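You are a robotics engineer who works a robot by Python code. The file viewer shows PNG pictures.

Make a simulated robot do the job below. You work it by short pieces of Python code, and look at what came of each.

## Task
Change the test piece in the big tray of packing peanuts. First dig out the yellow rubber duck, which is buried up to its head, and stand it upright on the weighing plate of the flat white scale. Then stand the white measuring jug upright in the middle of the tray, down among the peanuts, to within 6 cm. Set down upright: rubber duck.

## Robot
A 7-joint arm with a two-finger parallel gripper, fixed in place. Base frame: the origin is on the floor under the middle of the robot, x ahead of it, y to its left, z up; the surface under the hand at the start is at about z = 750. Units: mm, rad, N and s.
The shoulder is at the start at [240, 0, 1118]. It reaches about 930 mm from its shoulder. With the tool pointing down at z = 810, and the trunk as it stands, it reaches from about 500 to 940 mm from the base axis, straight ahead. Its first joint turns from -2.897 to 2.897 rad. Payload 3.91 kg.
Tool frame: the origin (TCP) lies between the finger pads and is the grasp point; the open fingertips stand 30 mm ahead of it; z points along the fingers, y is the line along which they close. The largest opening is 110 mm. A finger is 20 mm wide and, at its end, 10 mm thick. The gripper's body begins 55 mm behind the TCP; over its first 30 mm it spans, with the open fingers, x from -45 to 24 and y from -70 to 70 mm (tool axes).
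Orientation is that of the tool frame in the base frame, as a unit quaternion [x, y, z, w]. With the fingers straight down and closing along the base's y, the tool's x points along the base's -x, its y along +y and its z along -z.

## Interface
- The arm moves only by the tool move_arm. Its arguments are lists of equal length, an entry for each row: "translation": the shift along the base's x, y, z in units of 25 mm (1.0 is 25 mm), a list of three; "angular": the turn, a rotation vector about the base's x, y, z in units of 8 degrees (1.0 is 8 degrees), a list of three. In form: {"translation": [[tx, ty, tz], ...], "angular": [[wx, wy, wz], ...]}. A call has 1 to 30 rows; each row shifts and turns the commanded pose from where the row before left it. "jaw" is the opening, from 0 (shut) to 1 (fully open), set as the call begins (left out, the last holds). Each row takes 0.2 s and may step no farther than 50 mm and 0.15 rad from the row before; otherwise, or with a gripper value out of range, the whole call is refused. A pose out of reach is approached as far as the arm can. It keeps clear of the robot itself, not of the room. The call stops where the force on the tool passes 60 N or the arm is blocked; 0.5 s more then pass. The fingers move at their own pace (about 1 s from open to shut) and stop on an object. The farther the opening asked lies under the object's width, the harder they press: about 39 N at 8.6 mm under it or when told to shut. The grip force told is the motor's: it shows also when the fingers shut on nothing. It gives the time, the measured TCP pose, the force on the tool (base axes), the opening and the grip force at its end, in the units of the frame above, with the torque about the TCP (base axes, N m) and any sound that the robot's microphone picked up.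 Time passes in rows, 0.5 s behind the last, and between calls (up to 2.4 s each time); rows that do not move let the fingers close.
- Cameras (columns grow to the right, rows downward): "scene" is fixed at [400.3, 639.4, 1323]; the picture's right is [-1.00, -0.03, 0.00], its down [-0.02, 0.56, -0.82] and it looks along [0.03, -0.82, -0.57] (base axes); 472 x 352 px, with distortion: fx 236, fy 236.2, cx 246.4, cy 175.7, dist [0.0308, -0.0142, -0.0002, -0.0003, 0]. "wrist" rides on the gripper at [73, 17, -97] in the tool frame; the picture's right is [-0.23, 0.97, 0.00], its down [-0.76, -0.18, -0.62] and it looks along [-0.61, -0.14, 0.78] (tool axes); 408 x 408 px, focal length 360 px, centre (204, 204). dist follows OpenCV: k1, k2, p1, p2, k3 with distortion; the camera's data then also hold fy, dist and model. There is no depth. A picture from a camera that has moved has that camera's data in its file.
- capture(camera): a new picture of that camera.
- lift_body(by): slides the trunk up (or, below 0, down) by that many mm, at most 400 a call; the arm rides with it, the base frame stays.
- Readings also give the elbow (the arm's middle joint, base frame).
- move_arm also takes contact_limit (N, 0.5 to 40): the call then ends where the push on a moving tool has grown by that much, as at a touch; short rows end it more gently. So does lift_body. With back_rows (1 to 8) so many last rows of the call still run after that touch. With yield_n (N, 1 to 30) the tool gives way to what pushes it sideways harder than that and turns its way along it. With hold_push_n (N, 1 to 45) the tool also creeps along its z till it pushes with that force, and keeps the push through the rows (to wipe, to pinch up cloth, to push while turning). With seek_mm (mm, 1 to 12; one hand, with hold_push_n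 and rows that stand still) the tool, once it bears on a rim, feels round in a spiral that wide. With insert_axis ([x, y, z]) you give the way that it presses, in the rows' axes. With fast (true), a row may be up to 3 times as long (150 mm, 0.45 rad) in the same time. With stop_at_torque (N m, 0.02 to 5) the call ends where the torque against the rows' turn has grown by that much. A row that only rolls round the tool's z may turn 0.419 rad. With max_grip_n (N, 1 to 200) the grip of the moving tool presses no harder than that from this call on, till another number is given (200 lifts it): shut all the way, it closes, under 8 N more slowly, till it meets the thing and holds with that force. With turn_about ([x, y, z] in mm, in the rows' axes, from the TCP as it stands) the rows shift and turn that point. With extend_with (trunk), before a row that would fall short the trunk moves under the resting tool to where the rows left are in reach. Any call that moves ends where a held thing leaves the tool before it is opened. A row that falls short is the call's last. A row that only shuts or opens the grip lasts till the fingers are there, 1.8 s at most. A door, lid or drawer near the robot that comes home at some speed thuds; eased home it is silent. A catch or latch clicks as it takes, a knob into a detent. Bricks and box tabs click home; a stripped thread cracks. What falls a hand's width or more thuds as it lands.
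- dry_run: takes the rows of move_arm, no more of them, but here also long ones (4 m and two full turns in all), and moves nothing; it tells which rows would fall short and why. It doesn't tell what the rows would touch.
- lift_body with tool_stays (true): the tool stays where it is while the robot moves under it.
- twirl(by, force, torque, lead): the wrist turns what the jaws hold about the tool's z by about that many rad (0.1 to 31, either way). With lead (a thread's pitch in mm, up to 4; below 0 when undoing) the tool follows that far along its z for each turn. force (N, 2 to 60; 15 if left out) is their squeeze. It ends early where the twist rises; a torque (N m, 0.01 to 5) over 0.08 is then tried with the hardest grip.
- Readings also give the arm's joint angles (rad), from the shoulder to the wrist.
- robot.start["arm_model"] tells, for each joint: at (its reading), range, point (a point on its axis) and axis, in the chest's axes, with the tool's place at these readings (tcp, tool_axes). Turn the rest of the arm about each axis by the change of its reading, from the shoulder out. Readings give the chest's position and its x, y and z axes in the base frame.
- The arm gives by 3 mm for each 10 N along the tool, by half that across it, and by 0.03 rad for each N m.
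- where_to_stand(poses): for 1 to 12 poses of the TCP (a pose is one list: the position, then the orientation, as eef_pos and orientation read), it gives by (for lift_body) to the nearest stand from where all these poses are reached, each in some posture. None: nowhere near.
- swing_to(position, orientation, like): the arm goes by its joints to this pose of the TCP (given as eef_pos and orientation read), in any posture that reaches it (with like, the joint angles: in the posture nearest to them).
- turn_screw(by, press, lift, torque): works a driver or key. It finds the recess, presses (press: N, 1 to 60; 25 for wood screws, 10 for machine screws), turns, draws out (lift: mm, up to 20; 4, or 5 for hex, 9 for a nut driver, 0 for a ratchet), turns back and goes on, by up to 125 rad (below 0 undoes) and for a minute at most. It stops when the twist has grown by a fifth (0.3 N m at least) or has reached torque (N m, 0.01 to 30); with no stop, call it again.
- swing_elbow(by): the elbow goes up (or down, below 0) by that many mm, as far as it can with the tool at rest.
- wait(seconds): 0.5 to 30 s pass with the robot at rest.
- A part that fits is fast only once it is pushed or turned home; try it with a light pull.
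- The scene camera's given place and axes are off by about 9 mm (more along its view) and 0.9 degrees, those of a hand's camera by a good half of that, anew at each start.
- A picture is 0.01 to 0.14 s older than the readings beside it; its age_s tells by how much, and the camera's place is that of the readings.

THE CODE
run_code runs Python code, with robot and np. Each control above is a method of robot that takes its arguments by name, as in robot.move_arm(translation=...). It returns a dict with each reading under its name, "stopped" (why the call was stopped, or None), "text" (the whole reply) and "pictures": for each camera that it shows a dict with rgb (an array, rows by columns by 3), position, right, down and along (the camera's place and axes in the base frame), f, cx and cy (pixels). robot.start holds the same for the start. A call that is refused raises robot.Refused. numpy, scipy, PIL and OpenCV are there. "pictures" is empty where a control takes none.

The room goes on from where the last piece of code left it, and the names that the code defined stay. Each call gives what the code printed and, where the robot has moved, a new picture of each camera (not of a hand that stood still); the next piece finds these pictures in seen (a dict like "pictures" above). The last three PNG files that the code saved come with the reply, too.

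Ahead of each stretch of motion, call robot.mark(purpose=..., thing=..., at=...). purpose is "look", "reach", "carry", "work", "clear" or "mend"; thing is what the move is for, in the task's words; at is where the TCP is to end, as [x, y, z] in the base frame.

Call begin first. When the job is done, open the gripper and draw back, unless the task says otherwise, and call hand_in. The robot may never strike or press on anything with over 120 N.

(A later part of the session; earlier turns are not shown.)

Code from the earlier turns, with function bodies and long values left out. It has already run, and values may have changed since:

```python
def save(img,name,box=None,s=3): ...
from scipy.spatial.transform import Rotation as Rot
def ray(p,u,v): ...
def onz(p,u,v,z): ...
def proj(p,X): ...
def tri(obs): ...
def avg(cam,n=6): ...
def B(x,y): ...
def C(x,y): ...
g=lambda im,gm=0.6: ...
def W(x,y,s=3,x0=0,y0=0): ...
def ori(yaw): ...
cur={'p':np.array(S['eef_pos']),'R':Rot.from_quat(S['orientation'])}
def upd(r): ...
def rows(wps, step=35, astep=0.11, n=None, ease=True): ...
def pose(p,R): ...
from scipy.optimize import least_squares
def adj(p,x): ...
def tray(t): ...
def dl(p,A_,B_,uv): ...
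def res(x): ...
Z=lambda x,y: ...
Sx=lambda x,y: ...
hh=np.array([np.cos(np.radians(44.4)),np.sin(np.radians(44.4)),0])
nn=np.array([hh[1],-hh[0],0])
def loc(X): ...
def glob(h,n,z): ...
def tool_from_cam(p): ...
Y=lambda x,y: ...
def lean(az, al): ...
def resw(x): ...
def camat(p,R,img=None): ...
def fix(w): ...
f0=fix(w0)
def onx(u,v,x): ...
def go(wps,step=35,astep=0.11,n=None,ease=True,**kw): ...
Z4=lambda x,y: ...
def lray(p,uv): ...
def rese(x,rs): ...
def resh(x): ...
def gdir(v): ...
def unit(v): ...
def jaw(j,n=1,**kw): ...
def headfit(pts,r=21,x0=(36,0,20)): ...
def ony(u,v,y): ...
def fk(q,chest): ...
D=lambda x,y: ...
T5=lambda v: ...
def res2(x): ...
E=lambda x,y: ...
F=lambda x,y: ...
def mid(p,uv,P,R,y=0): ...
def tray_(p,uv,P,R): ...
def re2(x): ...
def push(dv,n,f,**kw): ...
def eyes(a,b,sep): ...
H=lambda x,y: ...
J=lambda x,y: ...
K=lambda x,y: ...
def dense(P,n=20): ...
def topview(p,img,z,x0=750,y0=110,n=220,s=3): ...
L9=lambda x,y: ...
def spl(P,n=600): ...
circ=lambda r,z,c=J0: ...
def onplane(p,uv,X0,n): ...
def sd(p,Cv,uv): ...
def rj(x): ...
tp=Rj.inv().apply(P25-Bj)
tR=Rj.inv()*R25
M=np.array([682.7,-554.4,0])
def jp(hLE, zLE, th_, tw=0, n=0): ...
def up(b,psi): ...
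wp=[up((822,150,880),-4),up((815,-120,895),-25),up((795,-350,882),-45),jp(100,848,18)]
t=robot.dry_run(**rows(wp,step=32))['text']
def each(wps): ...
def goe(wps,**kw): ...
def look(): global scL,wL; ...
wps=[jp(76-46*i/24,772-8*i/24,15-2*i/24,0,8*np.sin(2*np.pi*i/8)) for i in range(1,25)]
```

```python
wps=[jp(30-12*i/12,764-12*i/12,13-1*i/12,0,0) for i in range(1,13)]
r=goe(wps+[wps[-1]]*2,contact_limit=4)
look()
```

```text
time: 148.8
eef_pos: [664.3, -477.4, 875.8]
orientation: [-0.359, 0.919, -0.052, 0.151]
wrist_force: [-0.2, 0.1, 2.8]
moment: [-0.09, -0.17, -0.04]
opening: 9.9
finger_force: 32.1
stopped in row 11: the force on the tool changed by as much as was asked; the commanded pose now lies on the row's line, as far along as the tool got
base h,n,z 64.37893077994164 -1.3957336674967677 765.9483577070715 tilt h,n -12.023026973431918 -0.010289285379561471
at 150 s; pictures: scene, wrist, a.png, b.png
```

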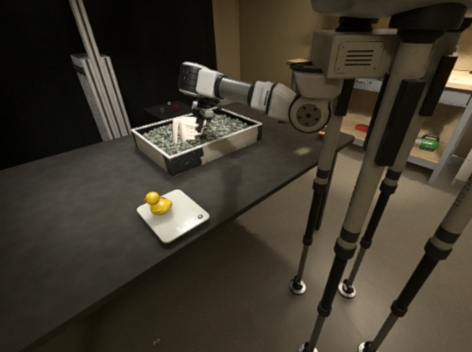

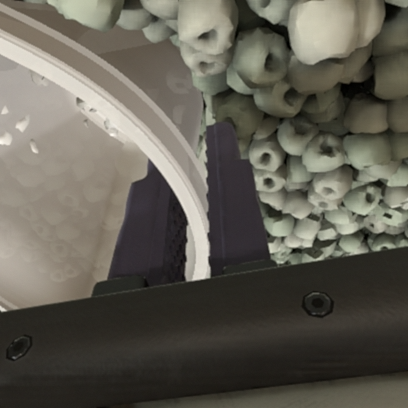

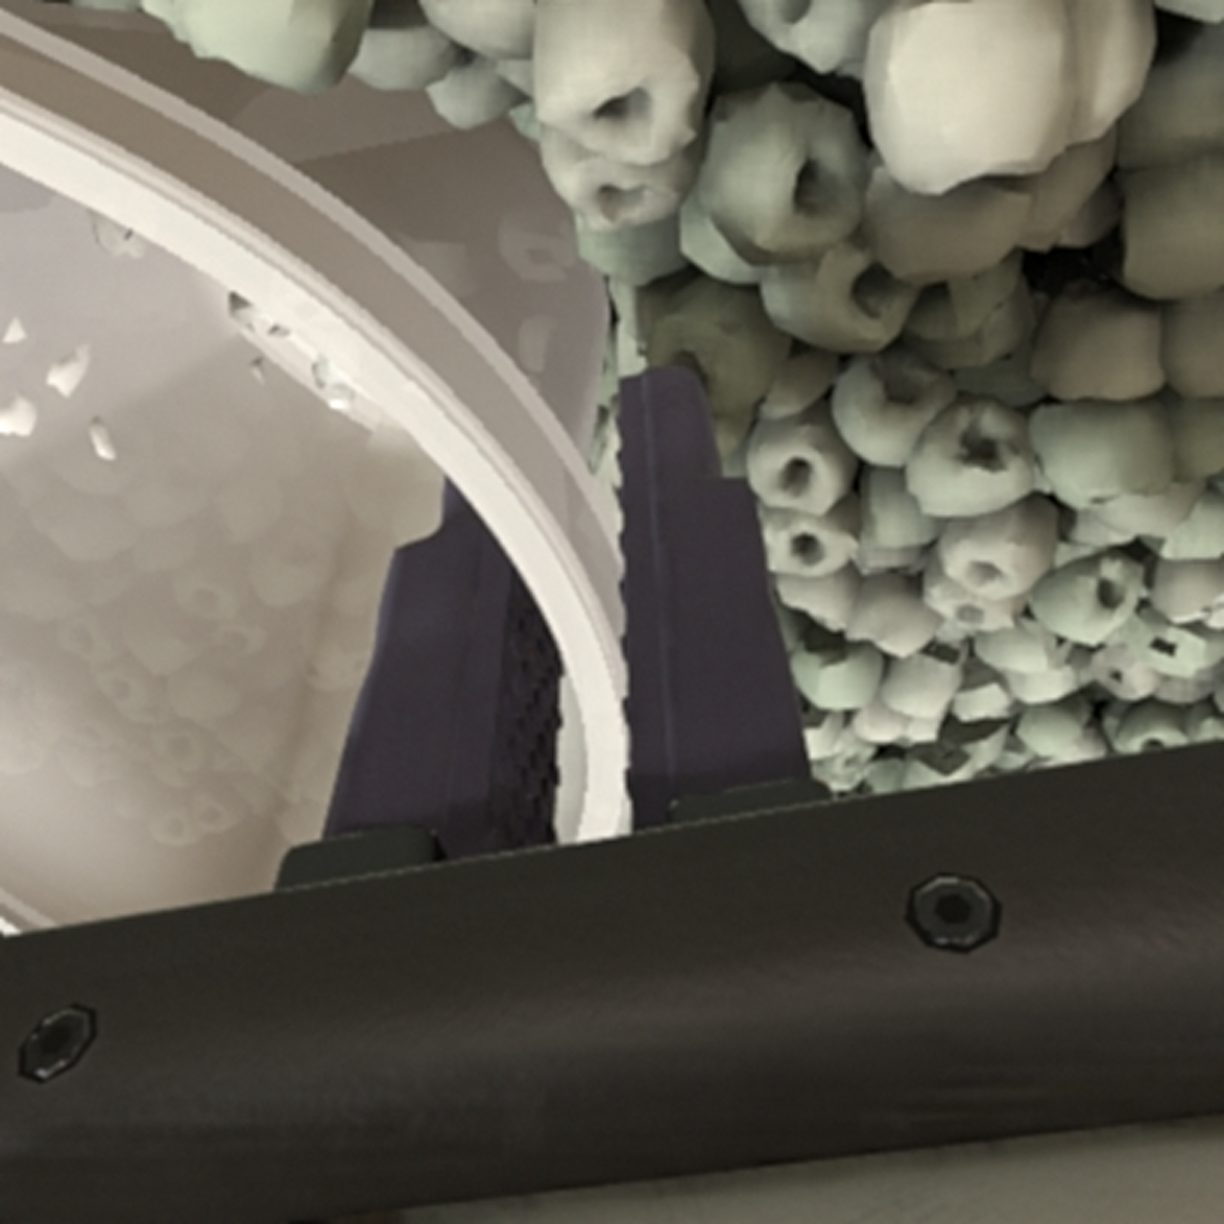

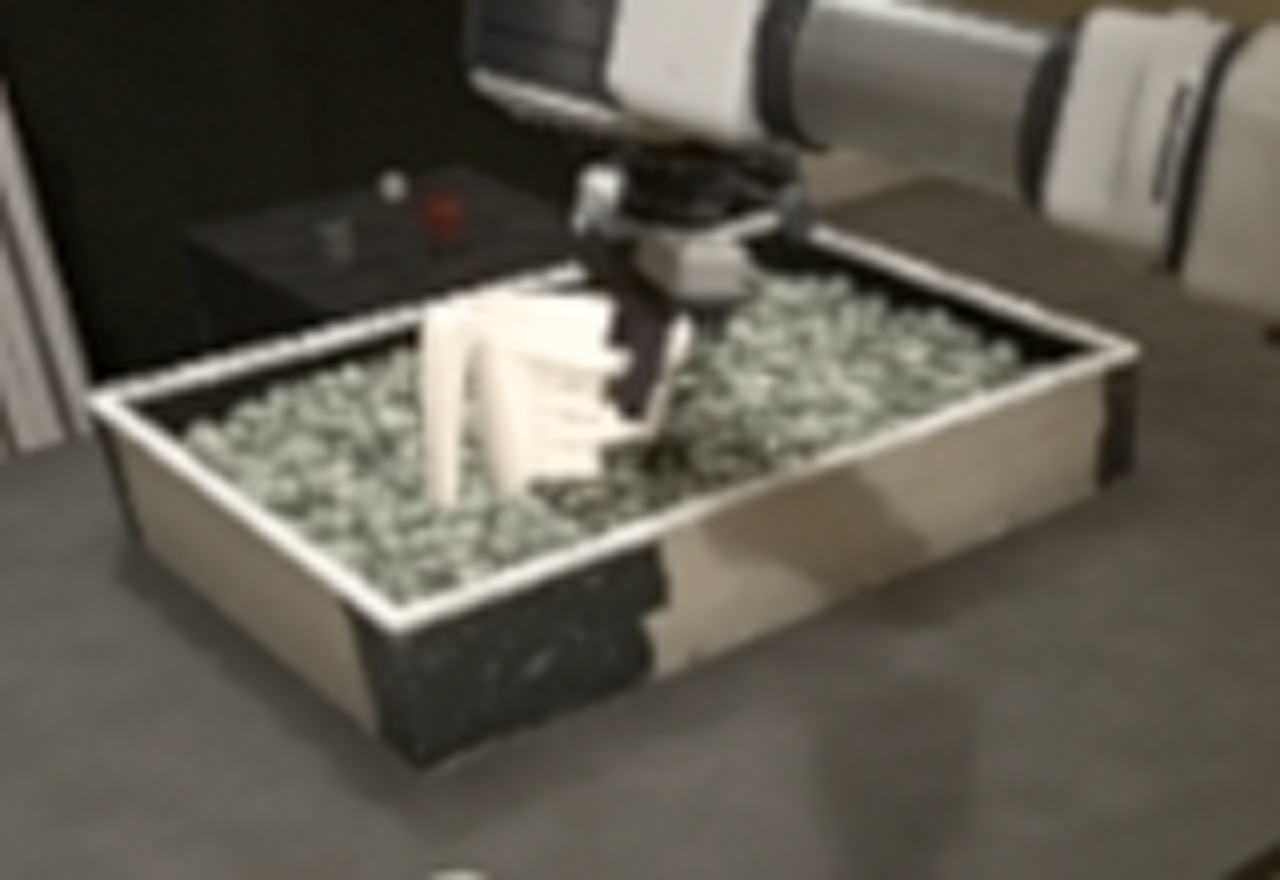

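```python
N=28
wps=[jp(21-76*i/N,758.3,float(np.interp(i/N,[0,.45,1],[12,9,2])),0,4*np.sin(2*np.pi*i/7)*(i<22)) for i in range(1,N+1)]
r=goe(wps+[wps[-1]]*2,contact_limit=6)
look()
```

```text
time: 158.4
eef_pos: [623.2, -518.2, 872.6]
orientation: [-0.369, 0.923, -0.088, 0.069]
wrist_force: [0.5, 1.0, 4.6]
mean force: [1.45, 0.98, 4.41]
moment: [-0.17, -0.2, 0.09]
opening: 9.9
finger_force: 32.2
base h,n,z -13.872704652846975 -0.696495422186327 760.460988513728 tilt h,n -1.7752657917642691 -0.16597280472303905
at 159 s; pictures: scene, wrist, a.png, b.png
```

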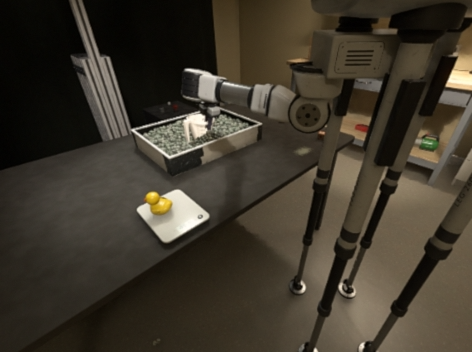

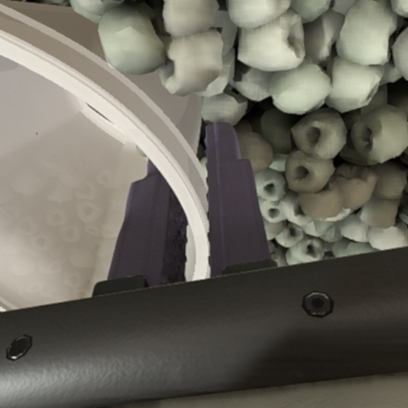

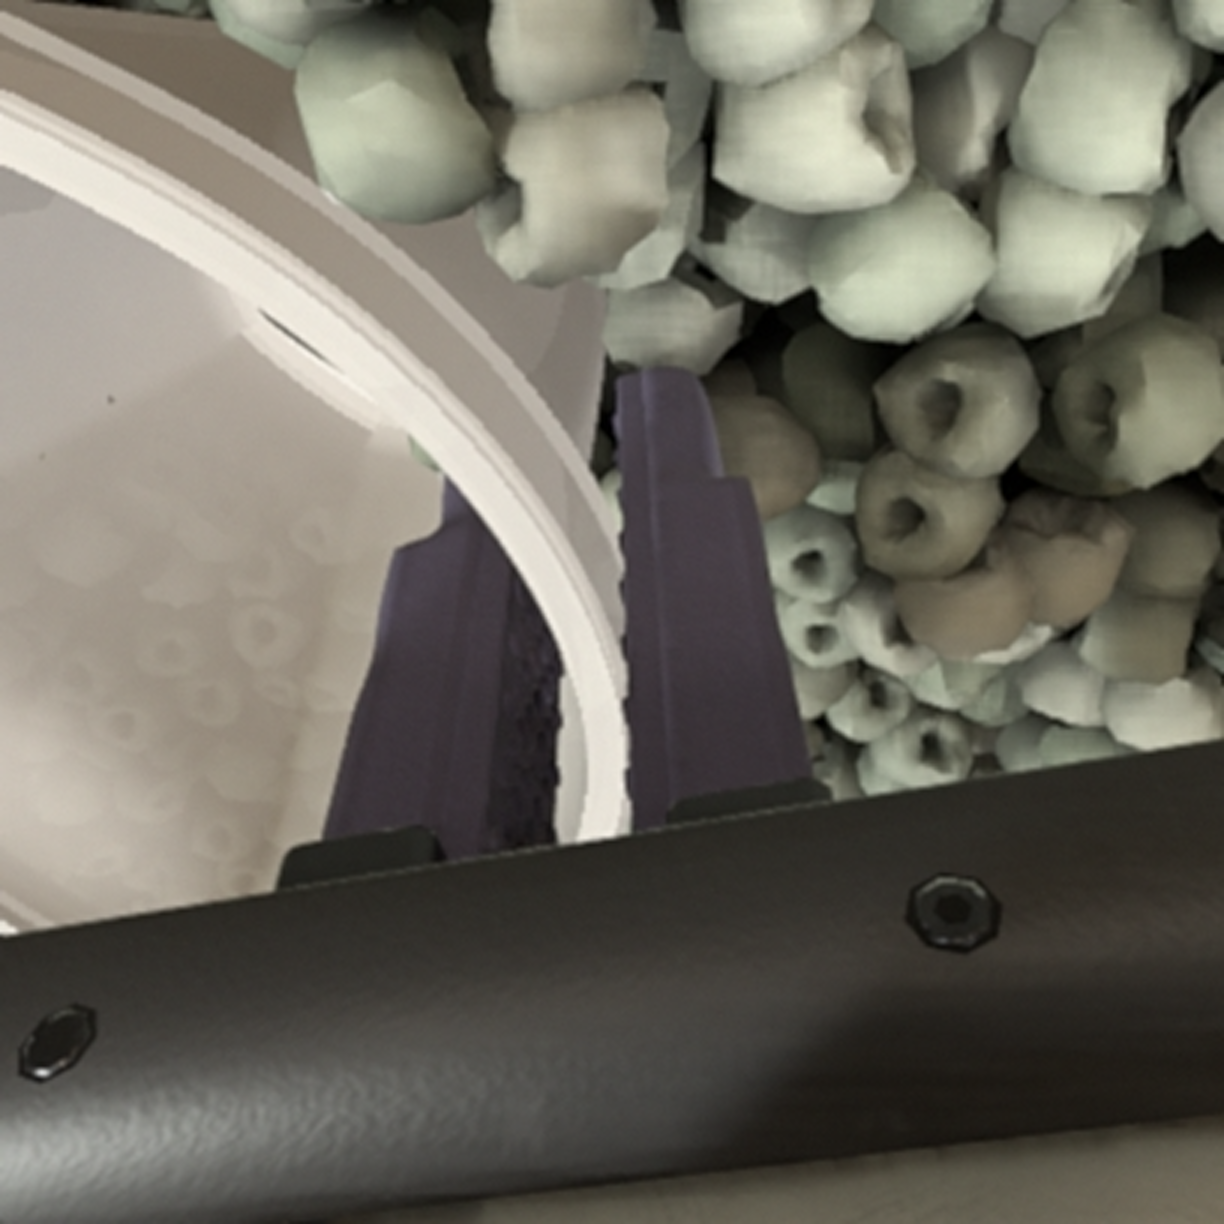

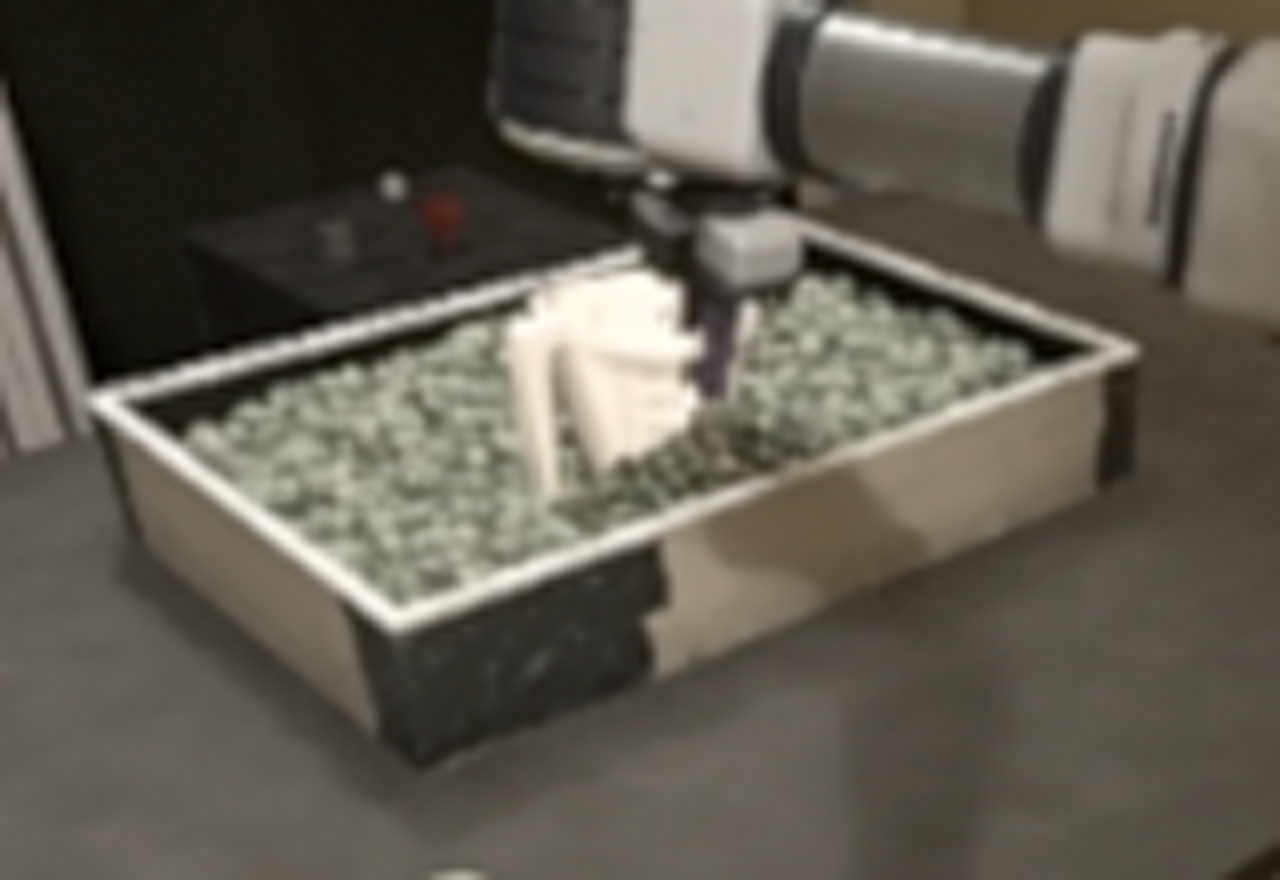

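```python
N=6
wps=[jp(-55+9*i/N,758.3+2.7*i/N,2*(1-i/N)) for i in range(1,N+1)]
r=goe(wps+[wps[-1]]*4,contact_limit=6)
look()
```

```text
time: 164.0
eef_pos: [633.5, -510.5, 872.2]
orientation: [-0.367, 0.924, -0.09, 0.051]
wrist_force: [0.6, 0.0, -0.2]
mean force: [0.06, -0.05, 0.38]
moment: [-0.03, 0.0, 0.02]
opening: 9.9
finger_force: 32.3
base h,n,z -5.48446949829851 -0.1370558928546423 759.3427395507248 tilt h,n 0.17726453942458917 0.4156074533319896
at 165 s; pictures: scene, wrist, a.png, b.png
```

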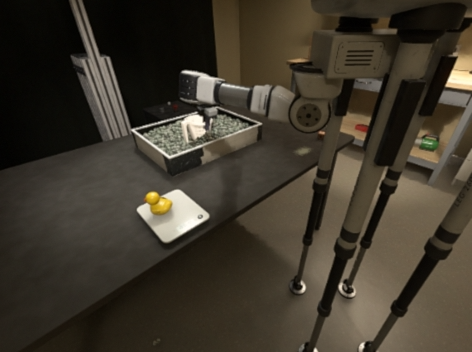

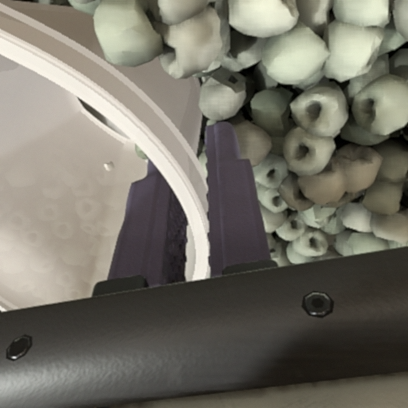

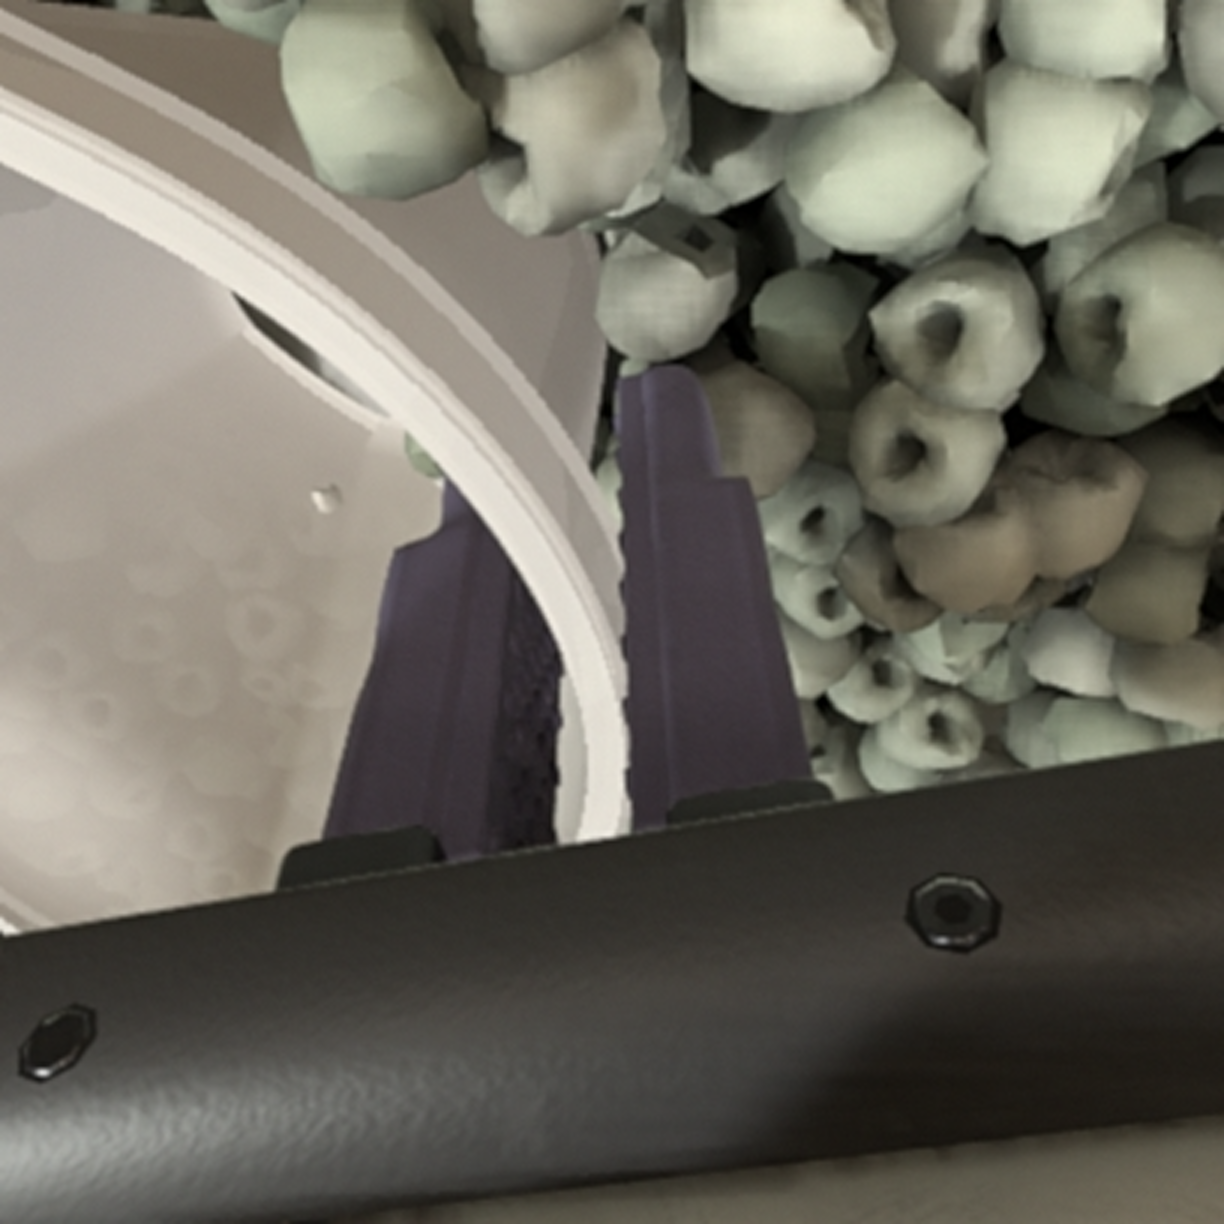

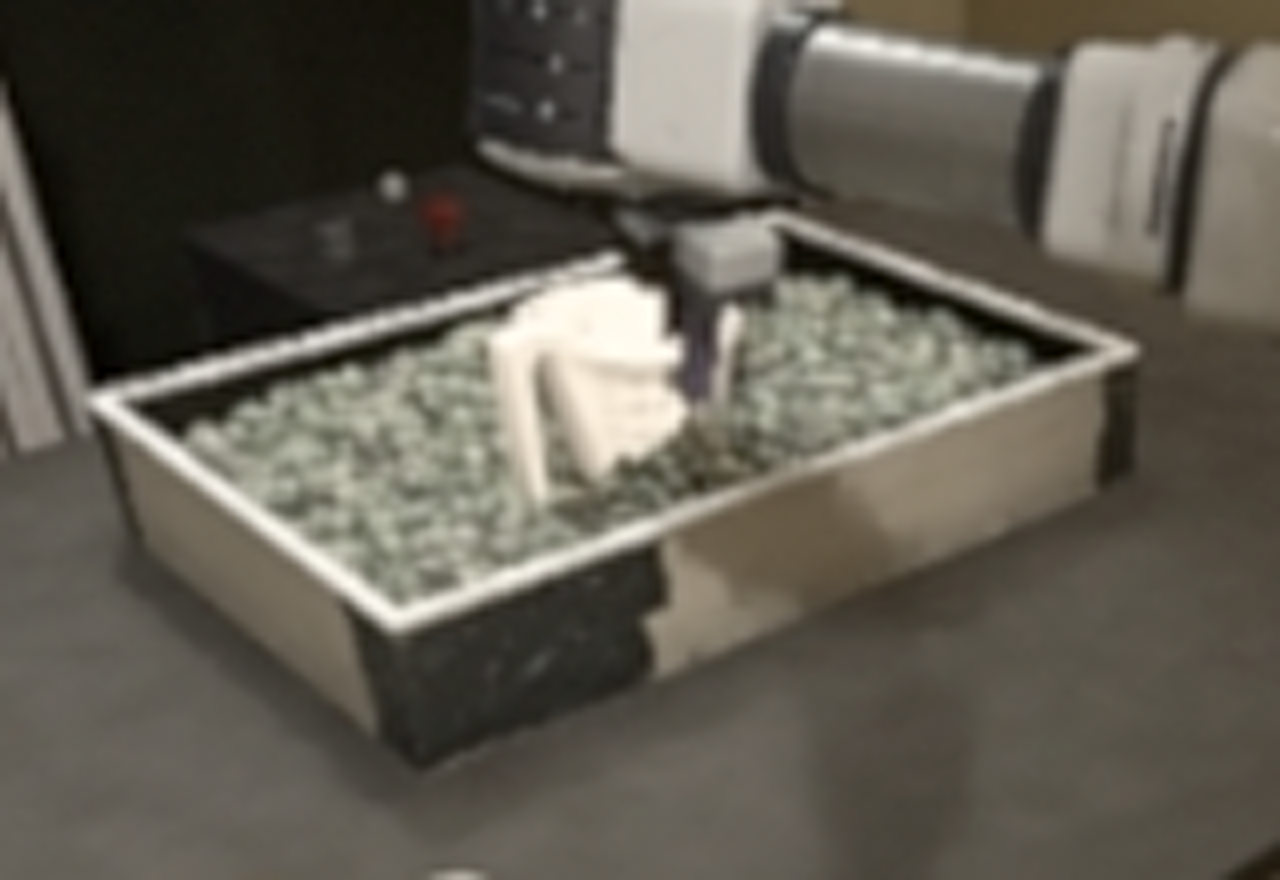

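```python
robot.mark(purpose="clear",thing="white measuring jug",at=list(cur['p']))
wH=wL
r=jaw(28/110,4)
look()
```

```text
time: 166.4
eef_pos: [633.7, -510.5, 872.0]
orientation: [-0.367, 0.924, -0.091, 0.051]
wrist_force: [0.5, -1.0, 0.0]
mean force: [0.14, 0.0, -0.03]
moment: [-0.03, 0.0, -0.02]
opening: 28.3
finger_force: 0.1
joint angles: [0.272, 1.662, 1.806, 1.356, 1.606, 1.239, 0.735]
elbow: [578.3, -129.0, 1141.9]
joints allow a turn about the tool's z of: [2.269, -3.665]
trunk travel left (down, up): [-633.0, 49.0]
chest position: [140.3, -0.6, 1119.0]
chest axes: [[1.0, 0.0, 0.0], [0.0, 1.0, 0.0], [0.0, 0.0, 1.0]]
at 167 s; pictures: scene, wrist, a.png, b.png
```

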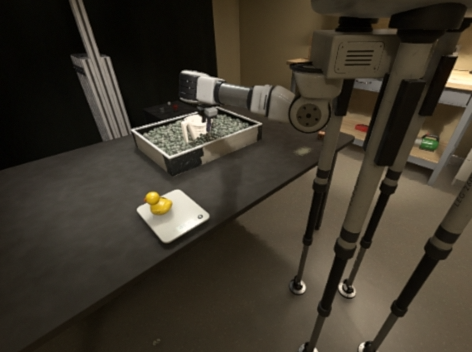

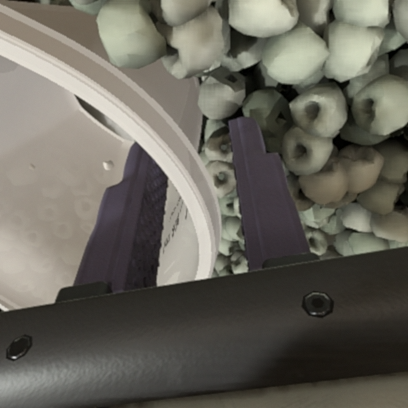

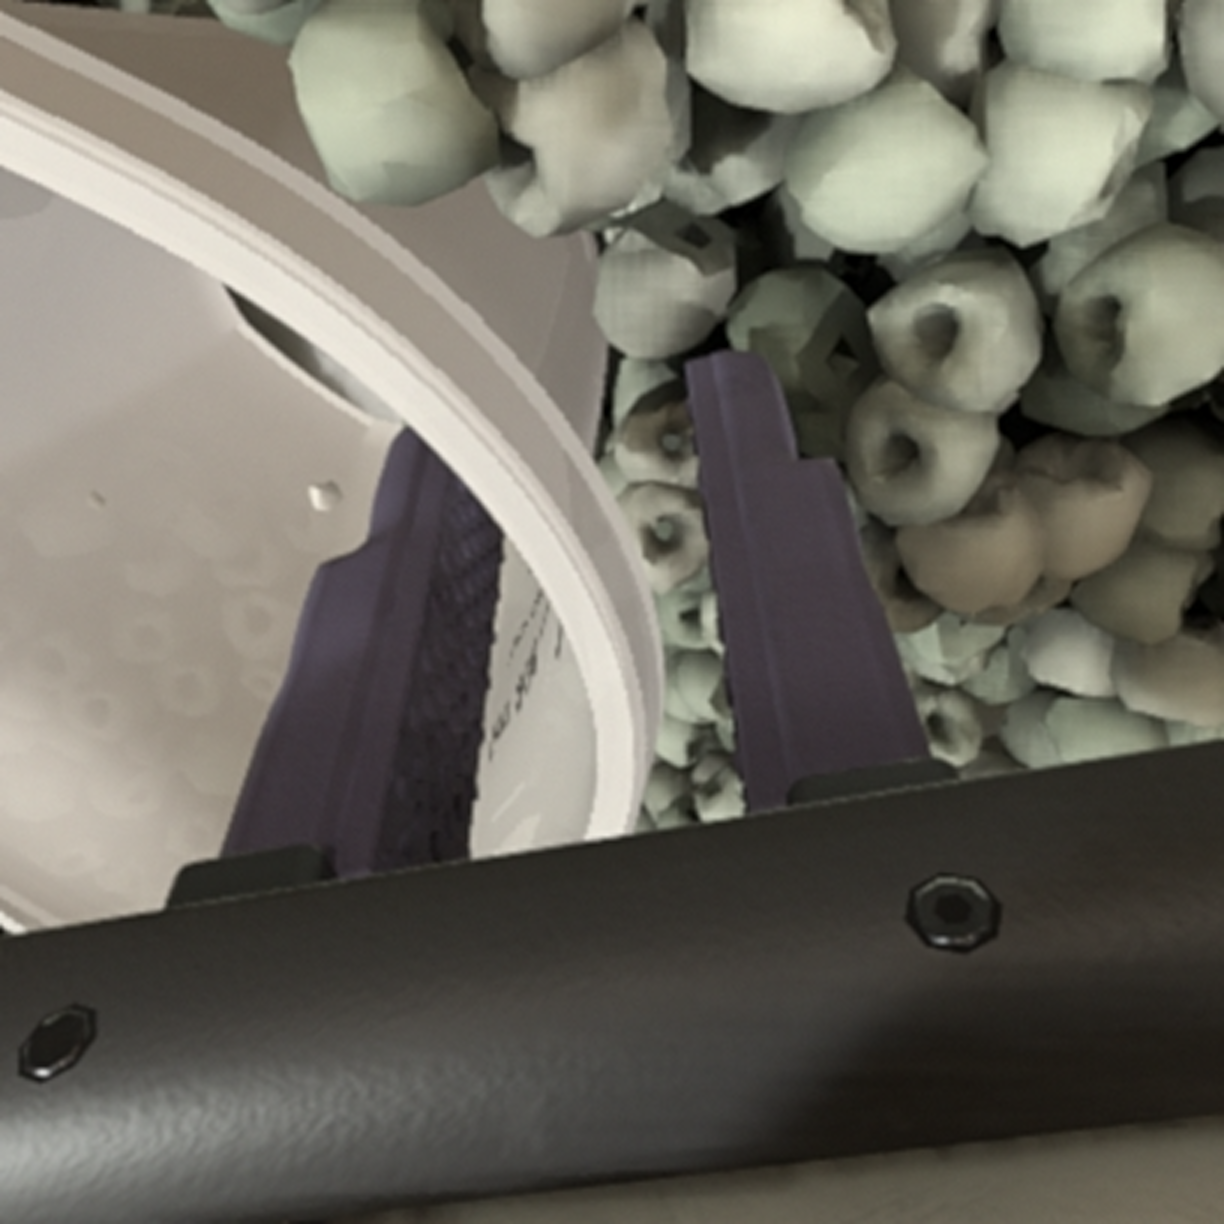

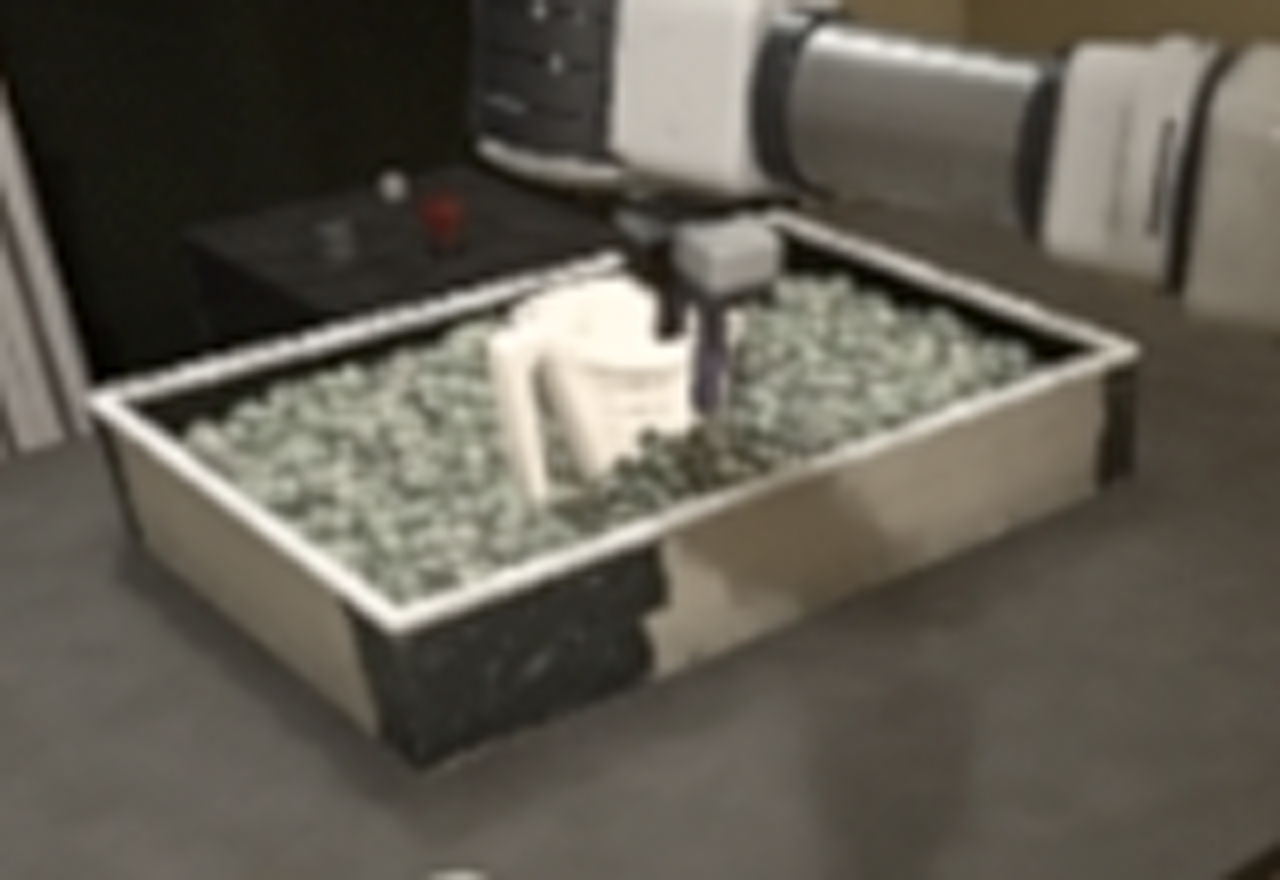

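```python
Rk=cur['R'];Pk=cur['p']-62*Rk.apply([0,0,1]);Pe=M-75*hh-100*nn+[0,0,1040]
robot.mark(purpose="clear",thing="white measuring jug",at=list(Pe))
r=go([(Pk,Rk)],step=16)
r=go([(Pe,Rk)],step=28,jaw=1.0,max_grip_n=200)
look()
scE=avg('scene',6);save(g(scE['rgb'],.55),'c.png',None,3)
```

```text
time: 168.4
eef_pos: [622.4, -502.6, 931.3]
orientation: [-0.367, 0.924, -0.091, 0.051]
wrist_force: [0.1, -0.2, 0.6]
moment: [0.01, 0.0, 0.0]
opening: 28.3
finger_force: 0.0
joint angles: [0.234, 1.749, 1.742, 1.429, 1.545, 1.311, 0.716]
elbow: [576.3, -116.1, 1175.6]
joints allow a turn about the tool's z of: [2.269, -3.665]
trunk travel left (down, up): [-633.0, 49.0]
chest position: [140.3, -0.6, 1119.0]
chest axes: [[1.0, 0.0, 0.0], [0.0, 1.0, 0.0], [0.0, 0.0, 1.0]]
time: 170.2
eef_pos: [557.4, -536.1, 1039.0]
orientation: [-0.367, 0.924, -0.092, 0.052]
wrist_force: [0.0, 0.4, 0.4]
moment: [0.01, -0.04, 0.04]
opening: 109.9
finger_force: 0.1
joint angles: [0.346, 1.89, 1.632, 1.401, 1.429, 1.464, 0.641]
elbow: [548.3, -147.8, 1228.2]
joints allow a turn about the tool's z of: [2.269, -3.665]
trunk travel left (down, up): [-633.0, 49.0]
chest position: [140.3, -0.6, 1119.0]
chest axes: [[1.0, 0.0, 0.0], [0.0, 1.0, 0.0], [0.0, 0.0, 1.0]]
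at 170 s; pictures: scene, wrist, a.png, b.png, c.png
```

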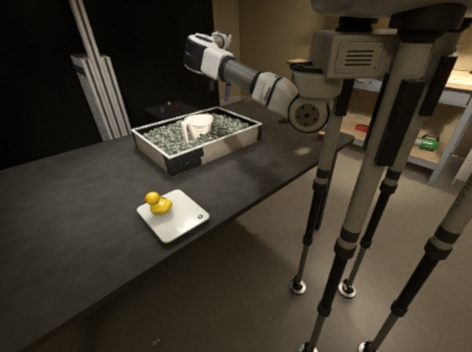

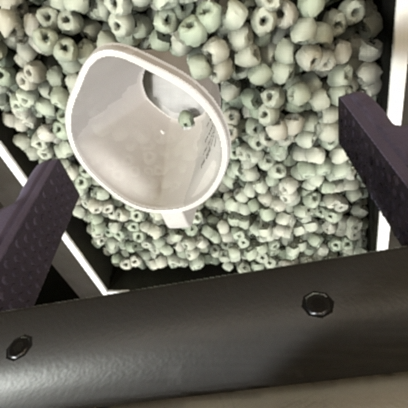

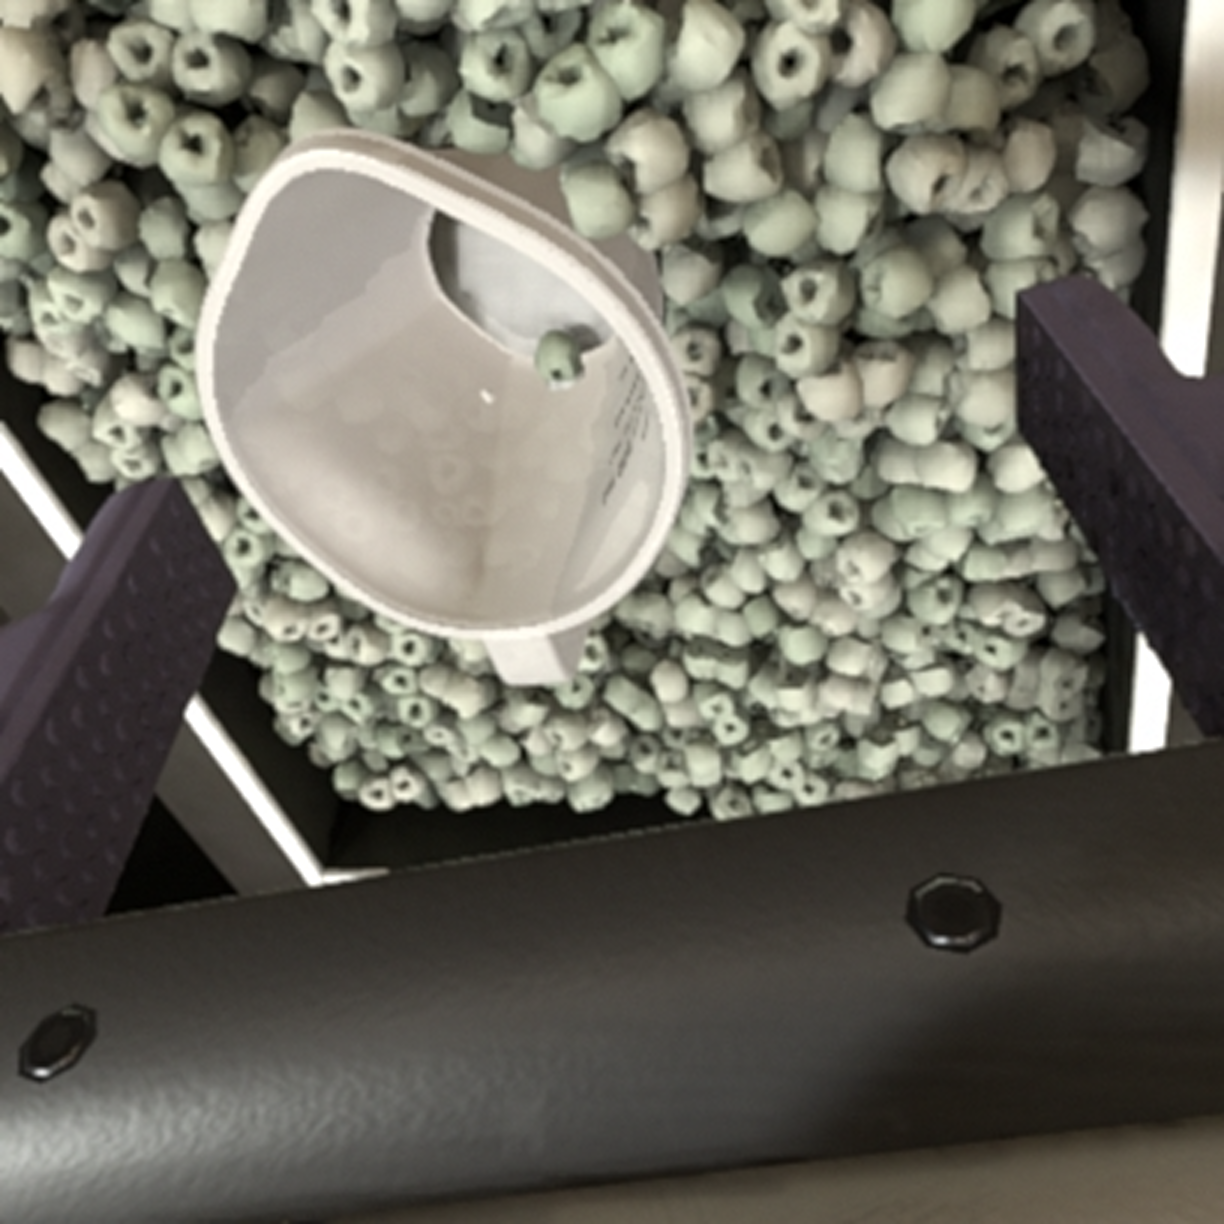

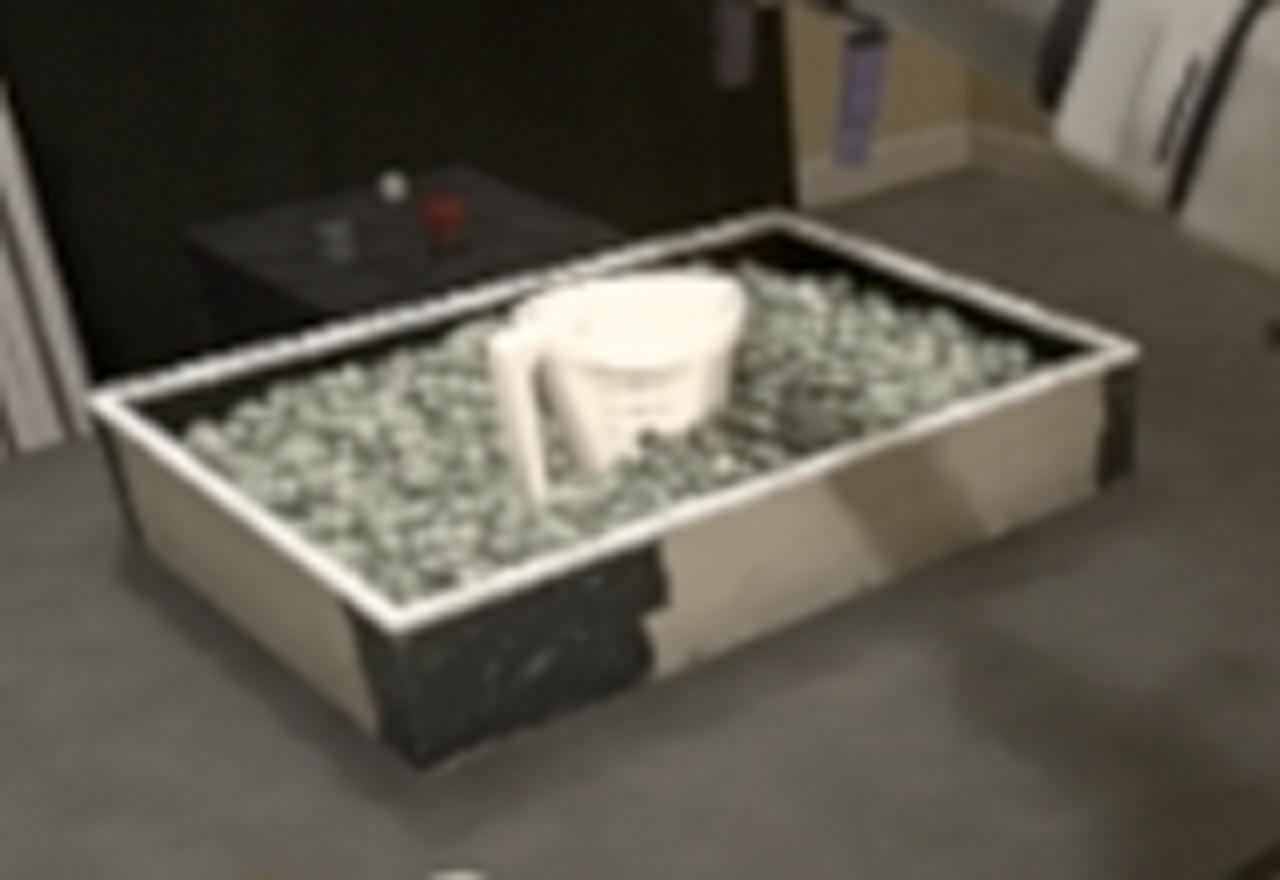

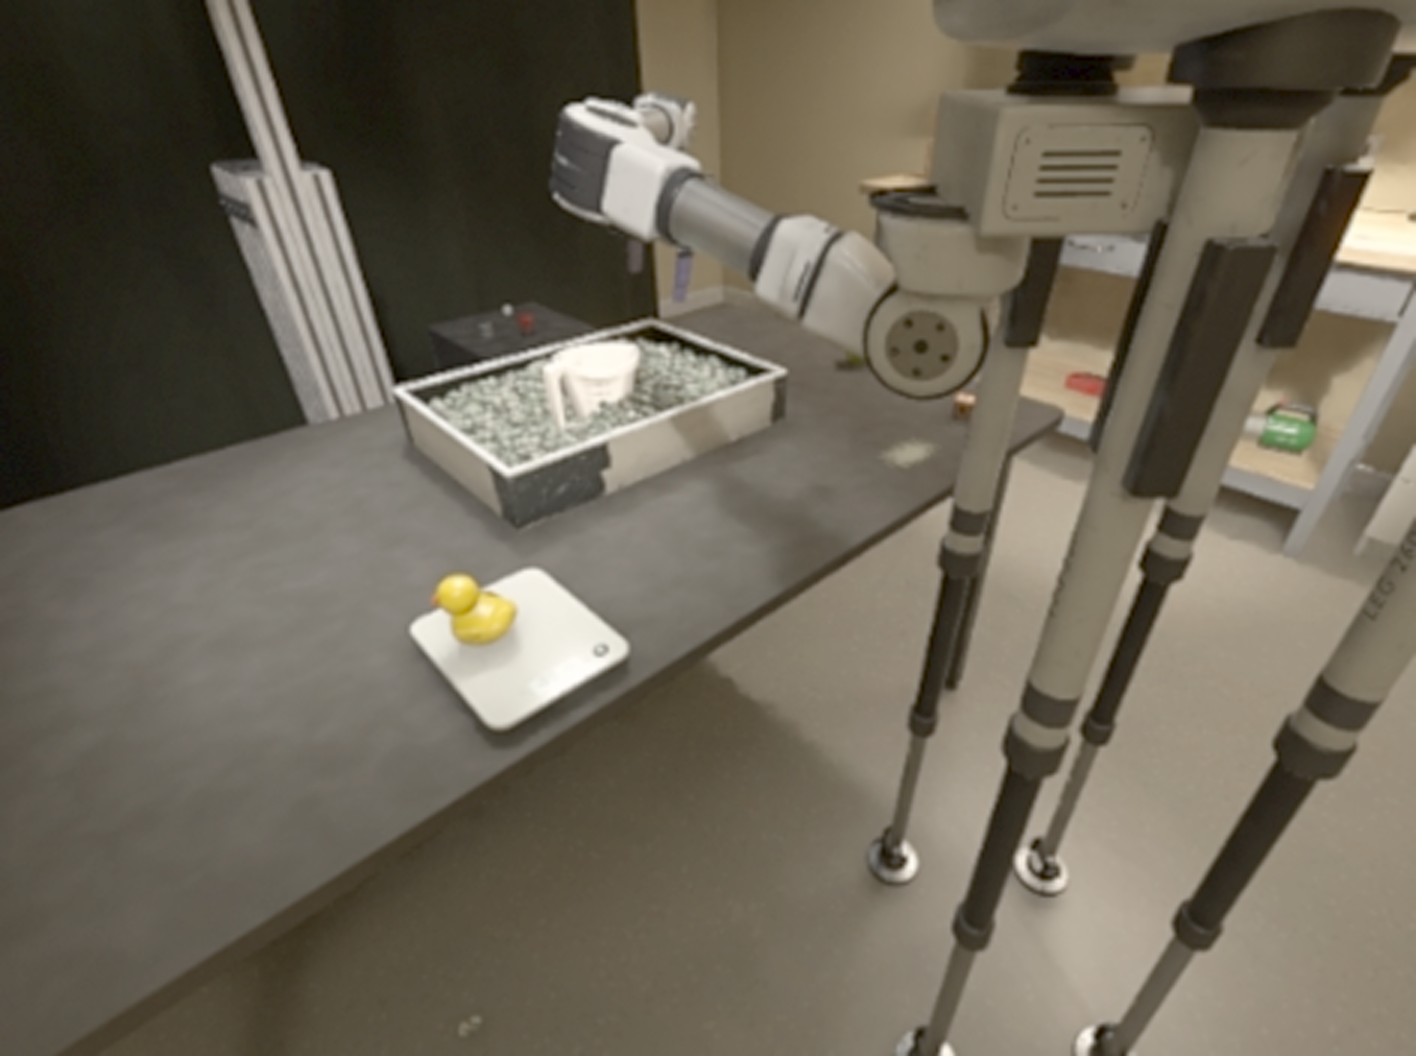

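```python
fE=fix(wL)
rim=[(198,370),(213,440),(255,515),(320,578),(400,622),(470,640),(570,630),(640,575),(680,490),(685,420)]
A_=np.array([onz(fE,*W(*q),884.5)[:2] for q in rim]);c1=least_squares(lambda x:np.linalg.norm(A_-x[:2],axis=1)-x[2],[680,-555,70]);print('rim',c1.x,np.std(c1.fun))
A2=np.array([onz(fE,*W(*q),762)[:2] for q in [(433,210),(427,245),(440,290),(475,328),(525,355),(605,345)]]);c2=least_squares(lambda x:np.linalg.norm(A2-x[:2],axis=1)-x[2],[680,-555,40]);print('base',c2.x)
print('walls n',[round((onz(fE,*W(*q),841)-M)@nn) for q in [(1188,10),(1130,745),(0,422),(325,868)]],'end wall h',round((onz(fE,*W(325,868),841)-M)@hh),'other end (outer)',round((onz(f0,*W(62,248),841)-M)@hh))
print('off middle',np.linalg.norm(c2.x[:2]-M[:2]),'tilt',np.degrees(np.linalg.norm(c1.x[:2]-c2.x[:2])/122))
robot.wait(seconds=3)
wF=avg('wrist',2);scF=avg('scene',6)
save(np.hstack([wL['rgb'][20:250,50:260],wF['rgb'][20:250,50:260]]),'a.png',None,3.4)
save(scF['rgb'],'b.png',(110,90,290,255),7)
```

```text
rim [ 683.18 -555.19   71.03] 1.4335103931482018
base [ 680.49 -558.02   41.12]
walls n [-194, -194, 189, 186] end wall h 266 other end (outer) -273
off middle 4.240161784620563 tilt 1.8328996369036759
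at 173 s; pictures: scene, wrist, a.png, b.png
```

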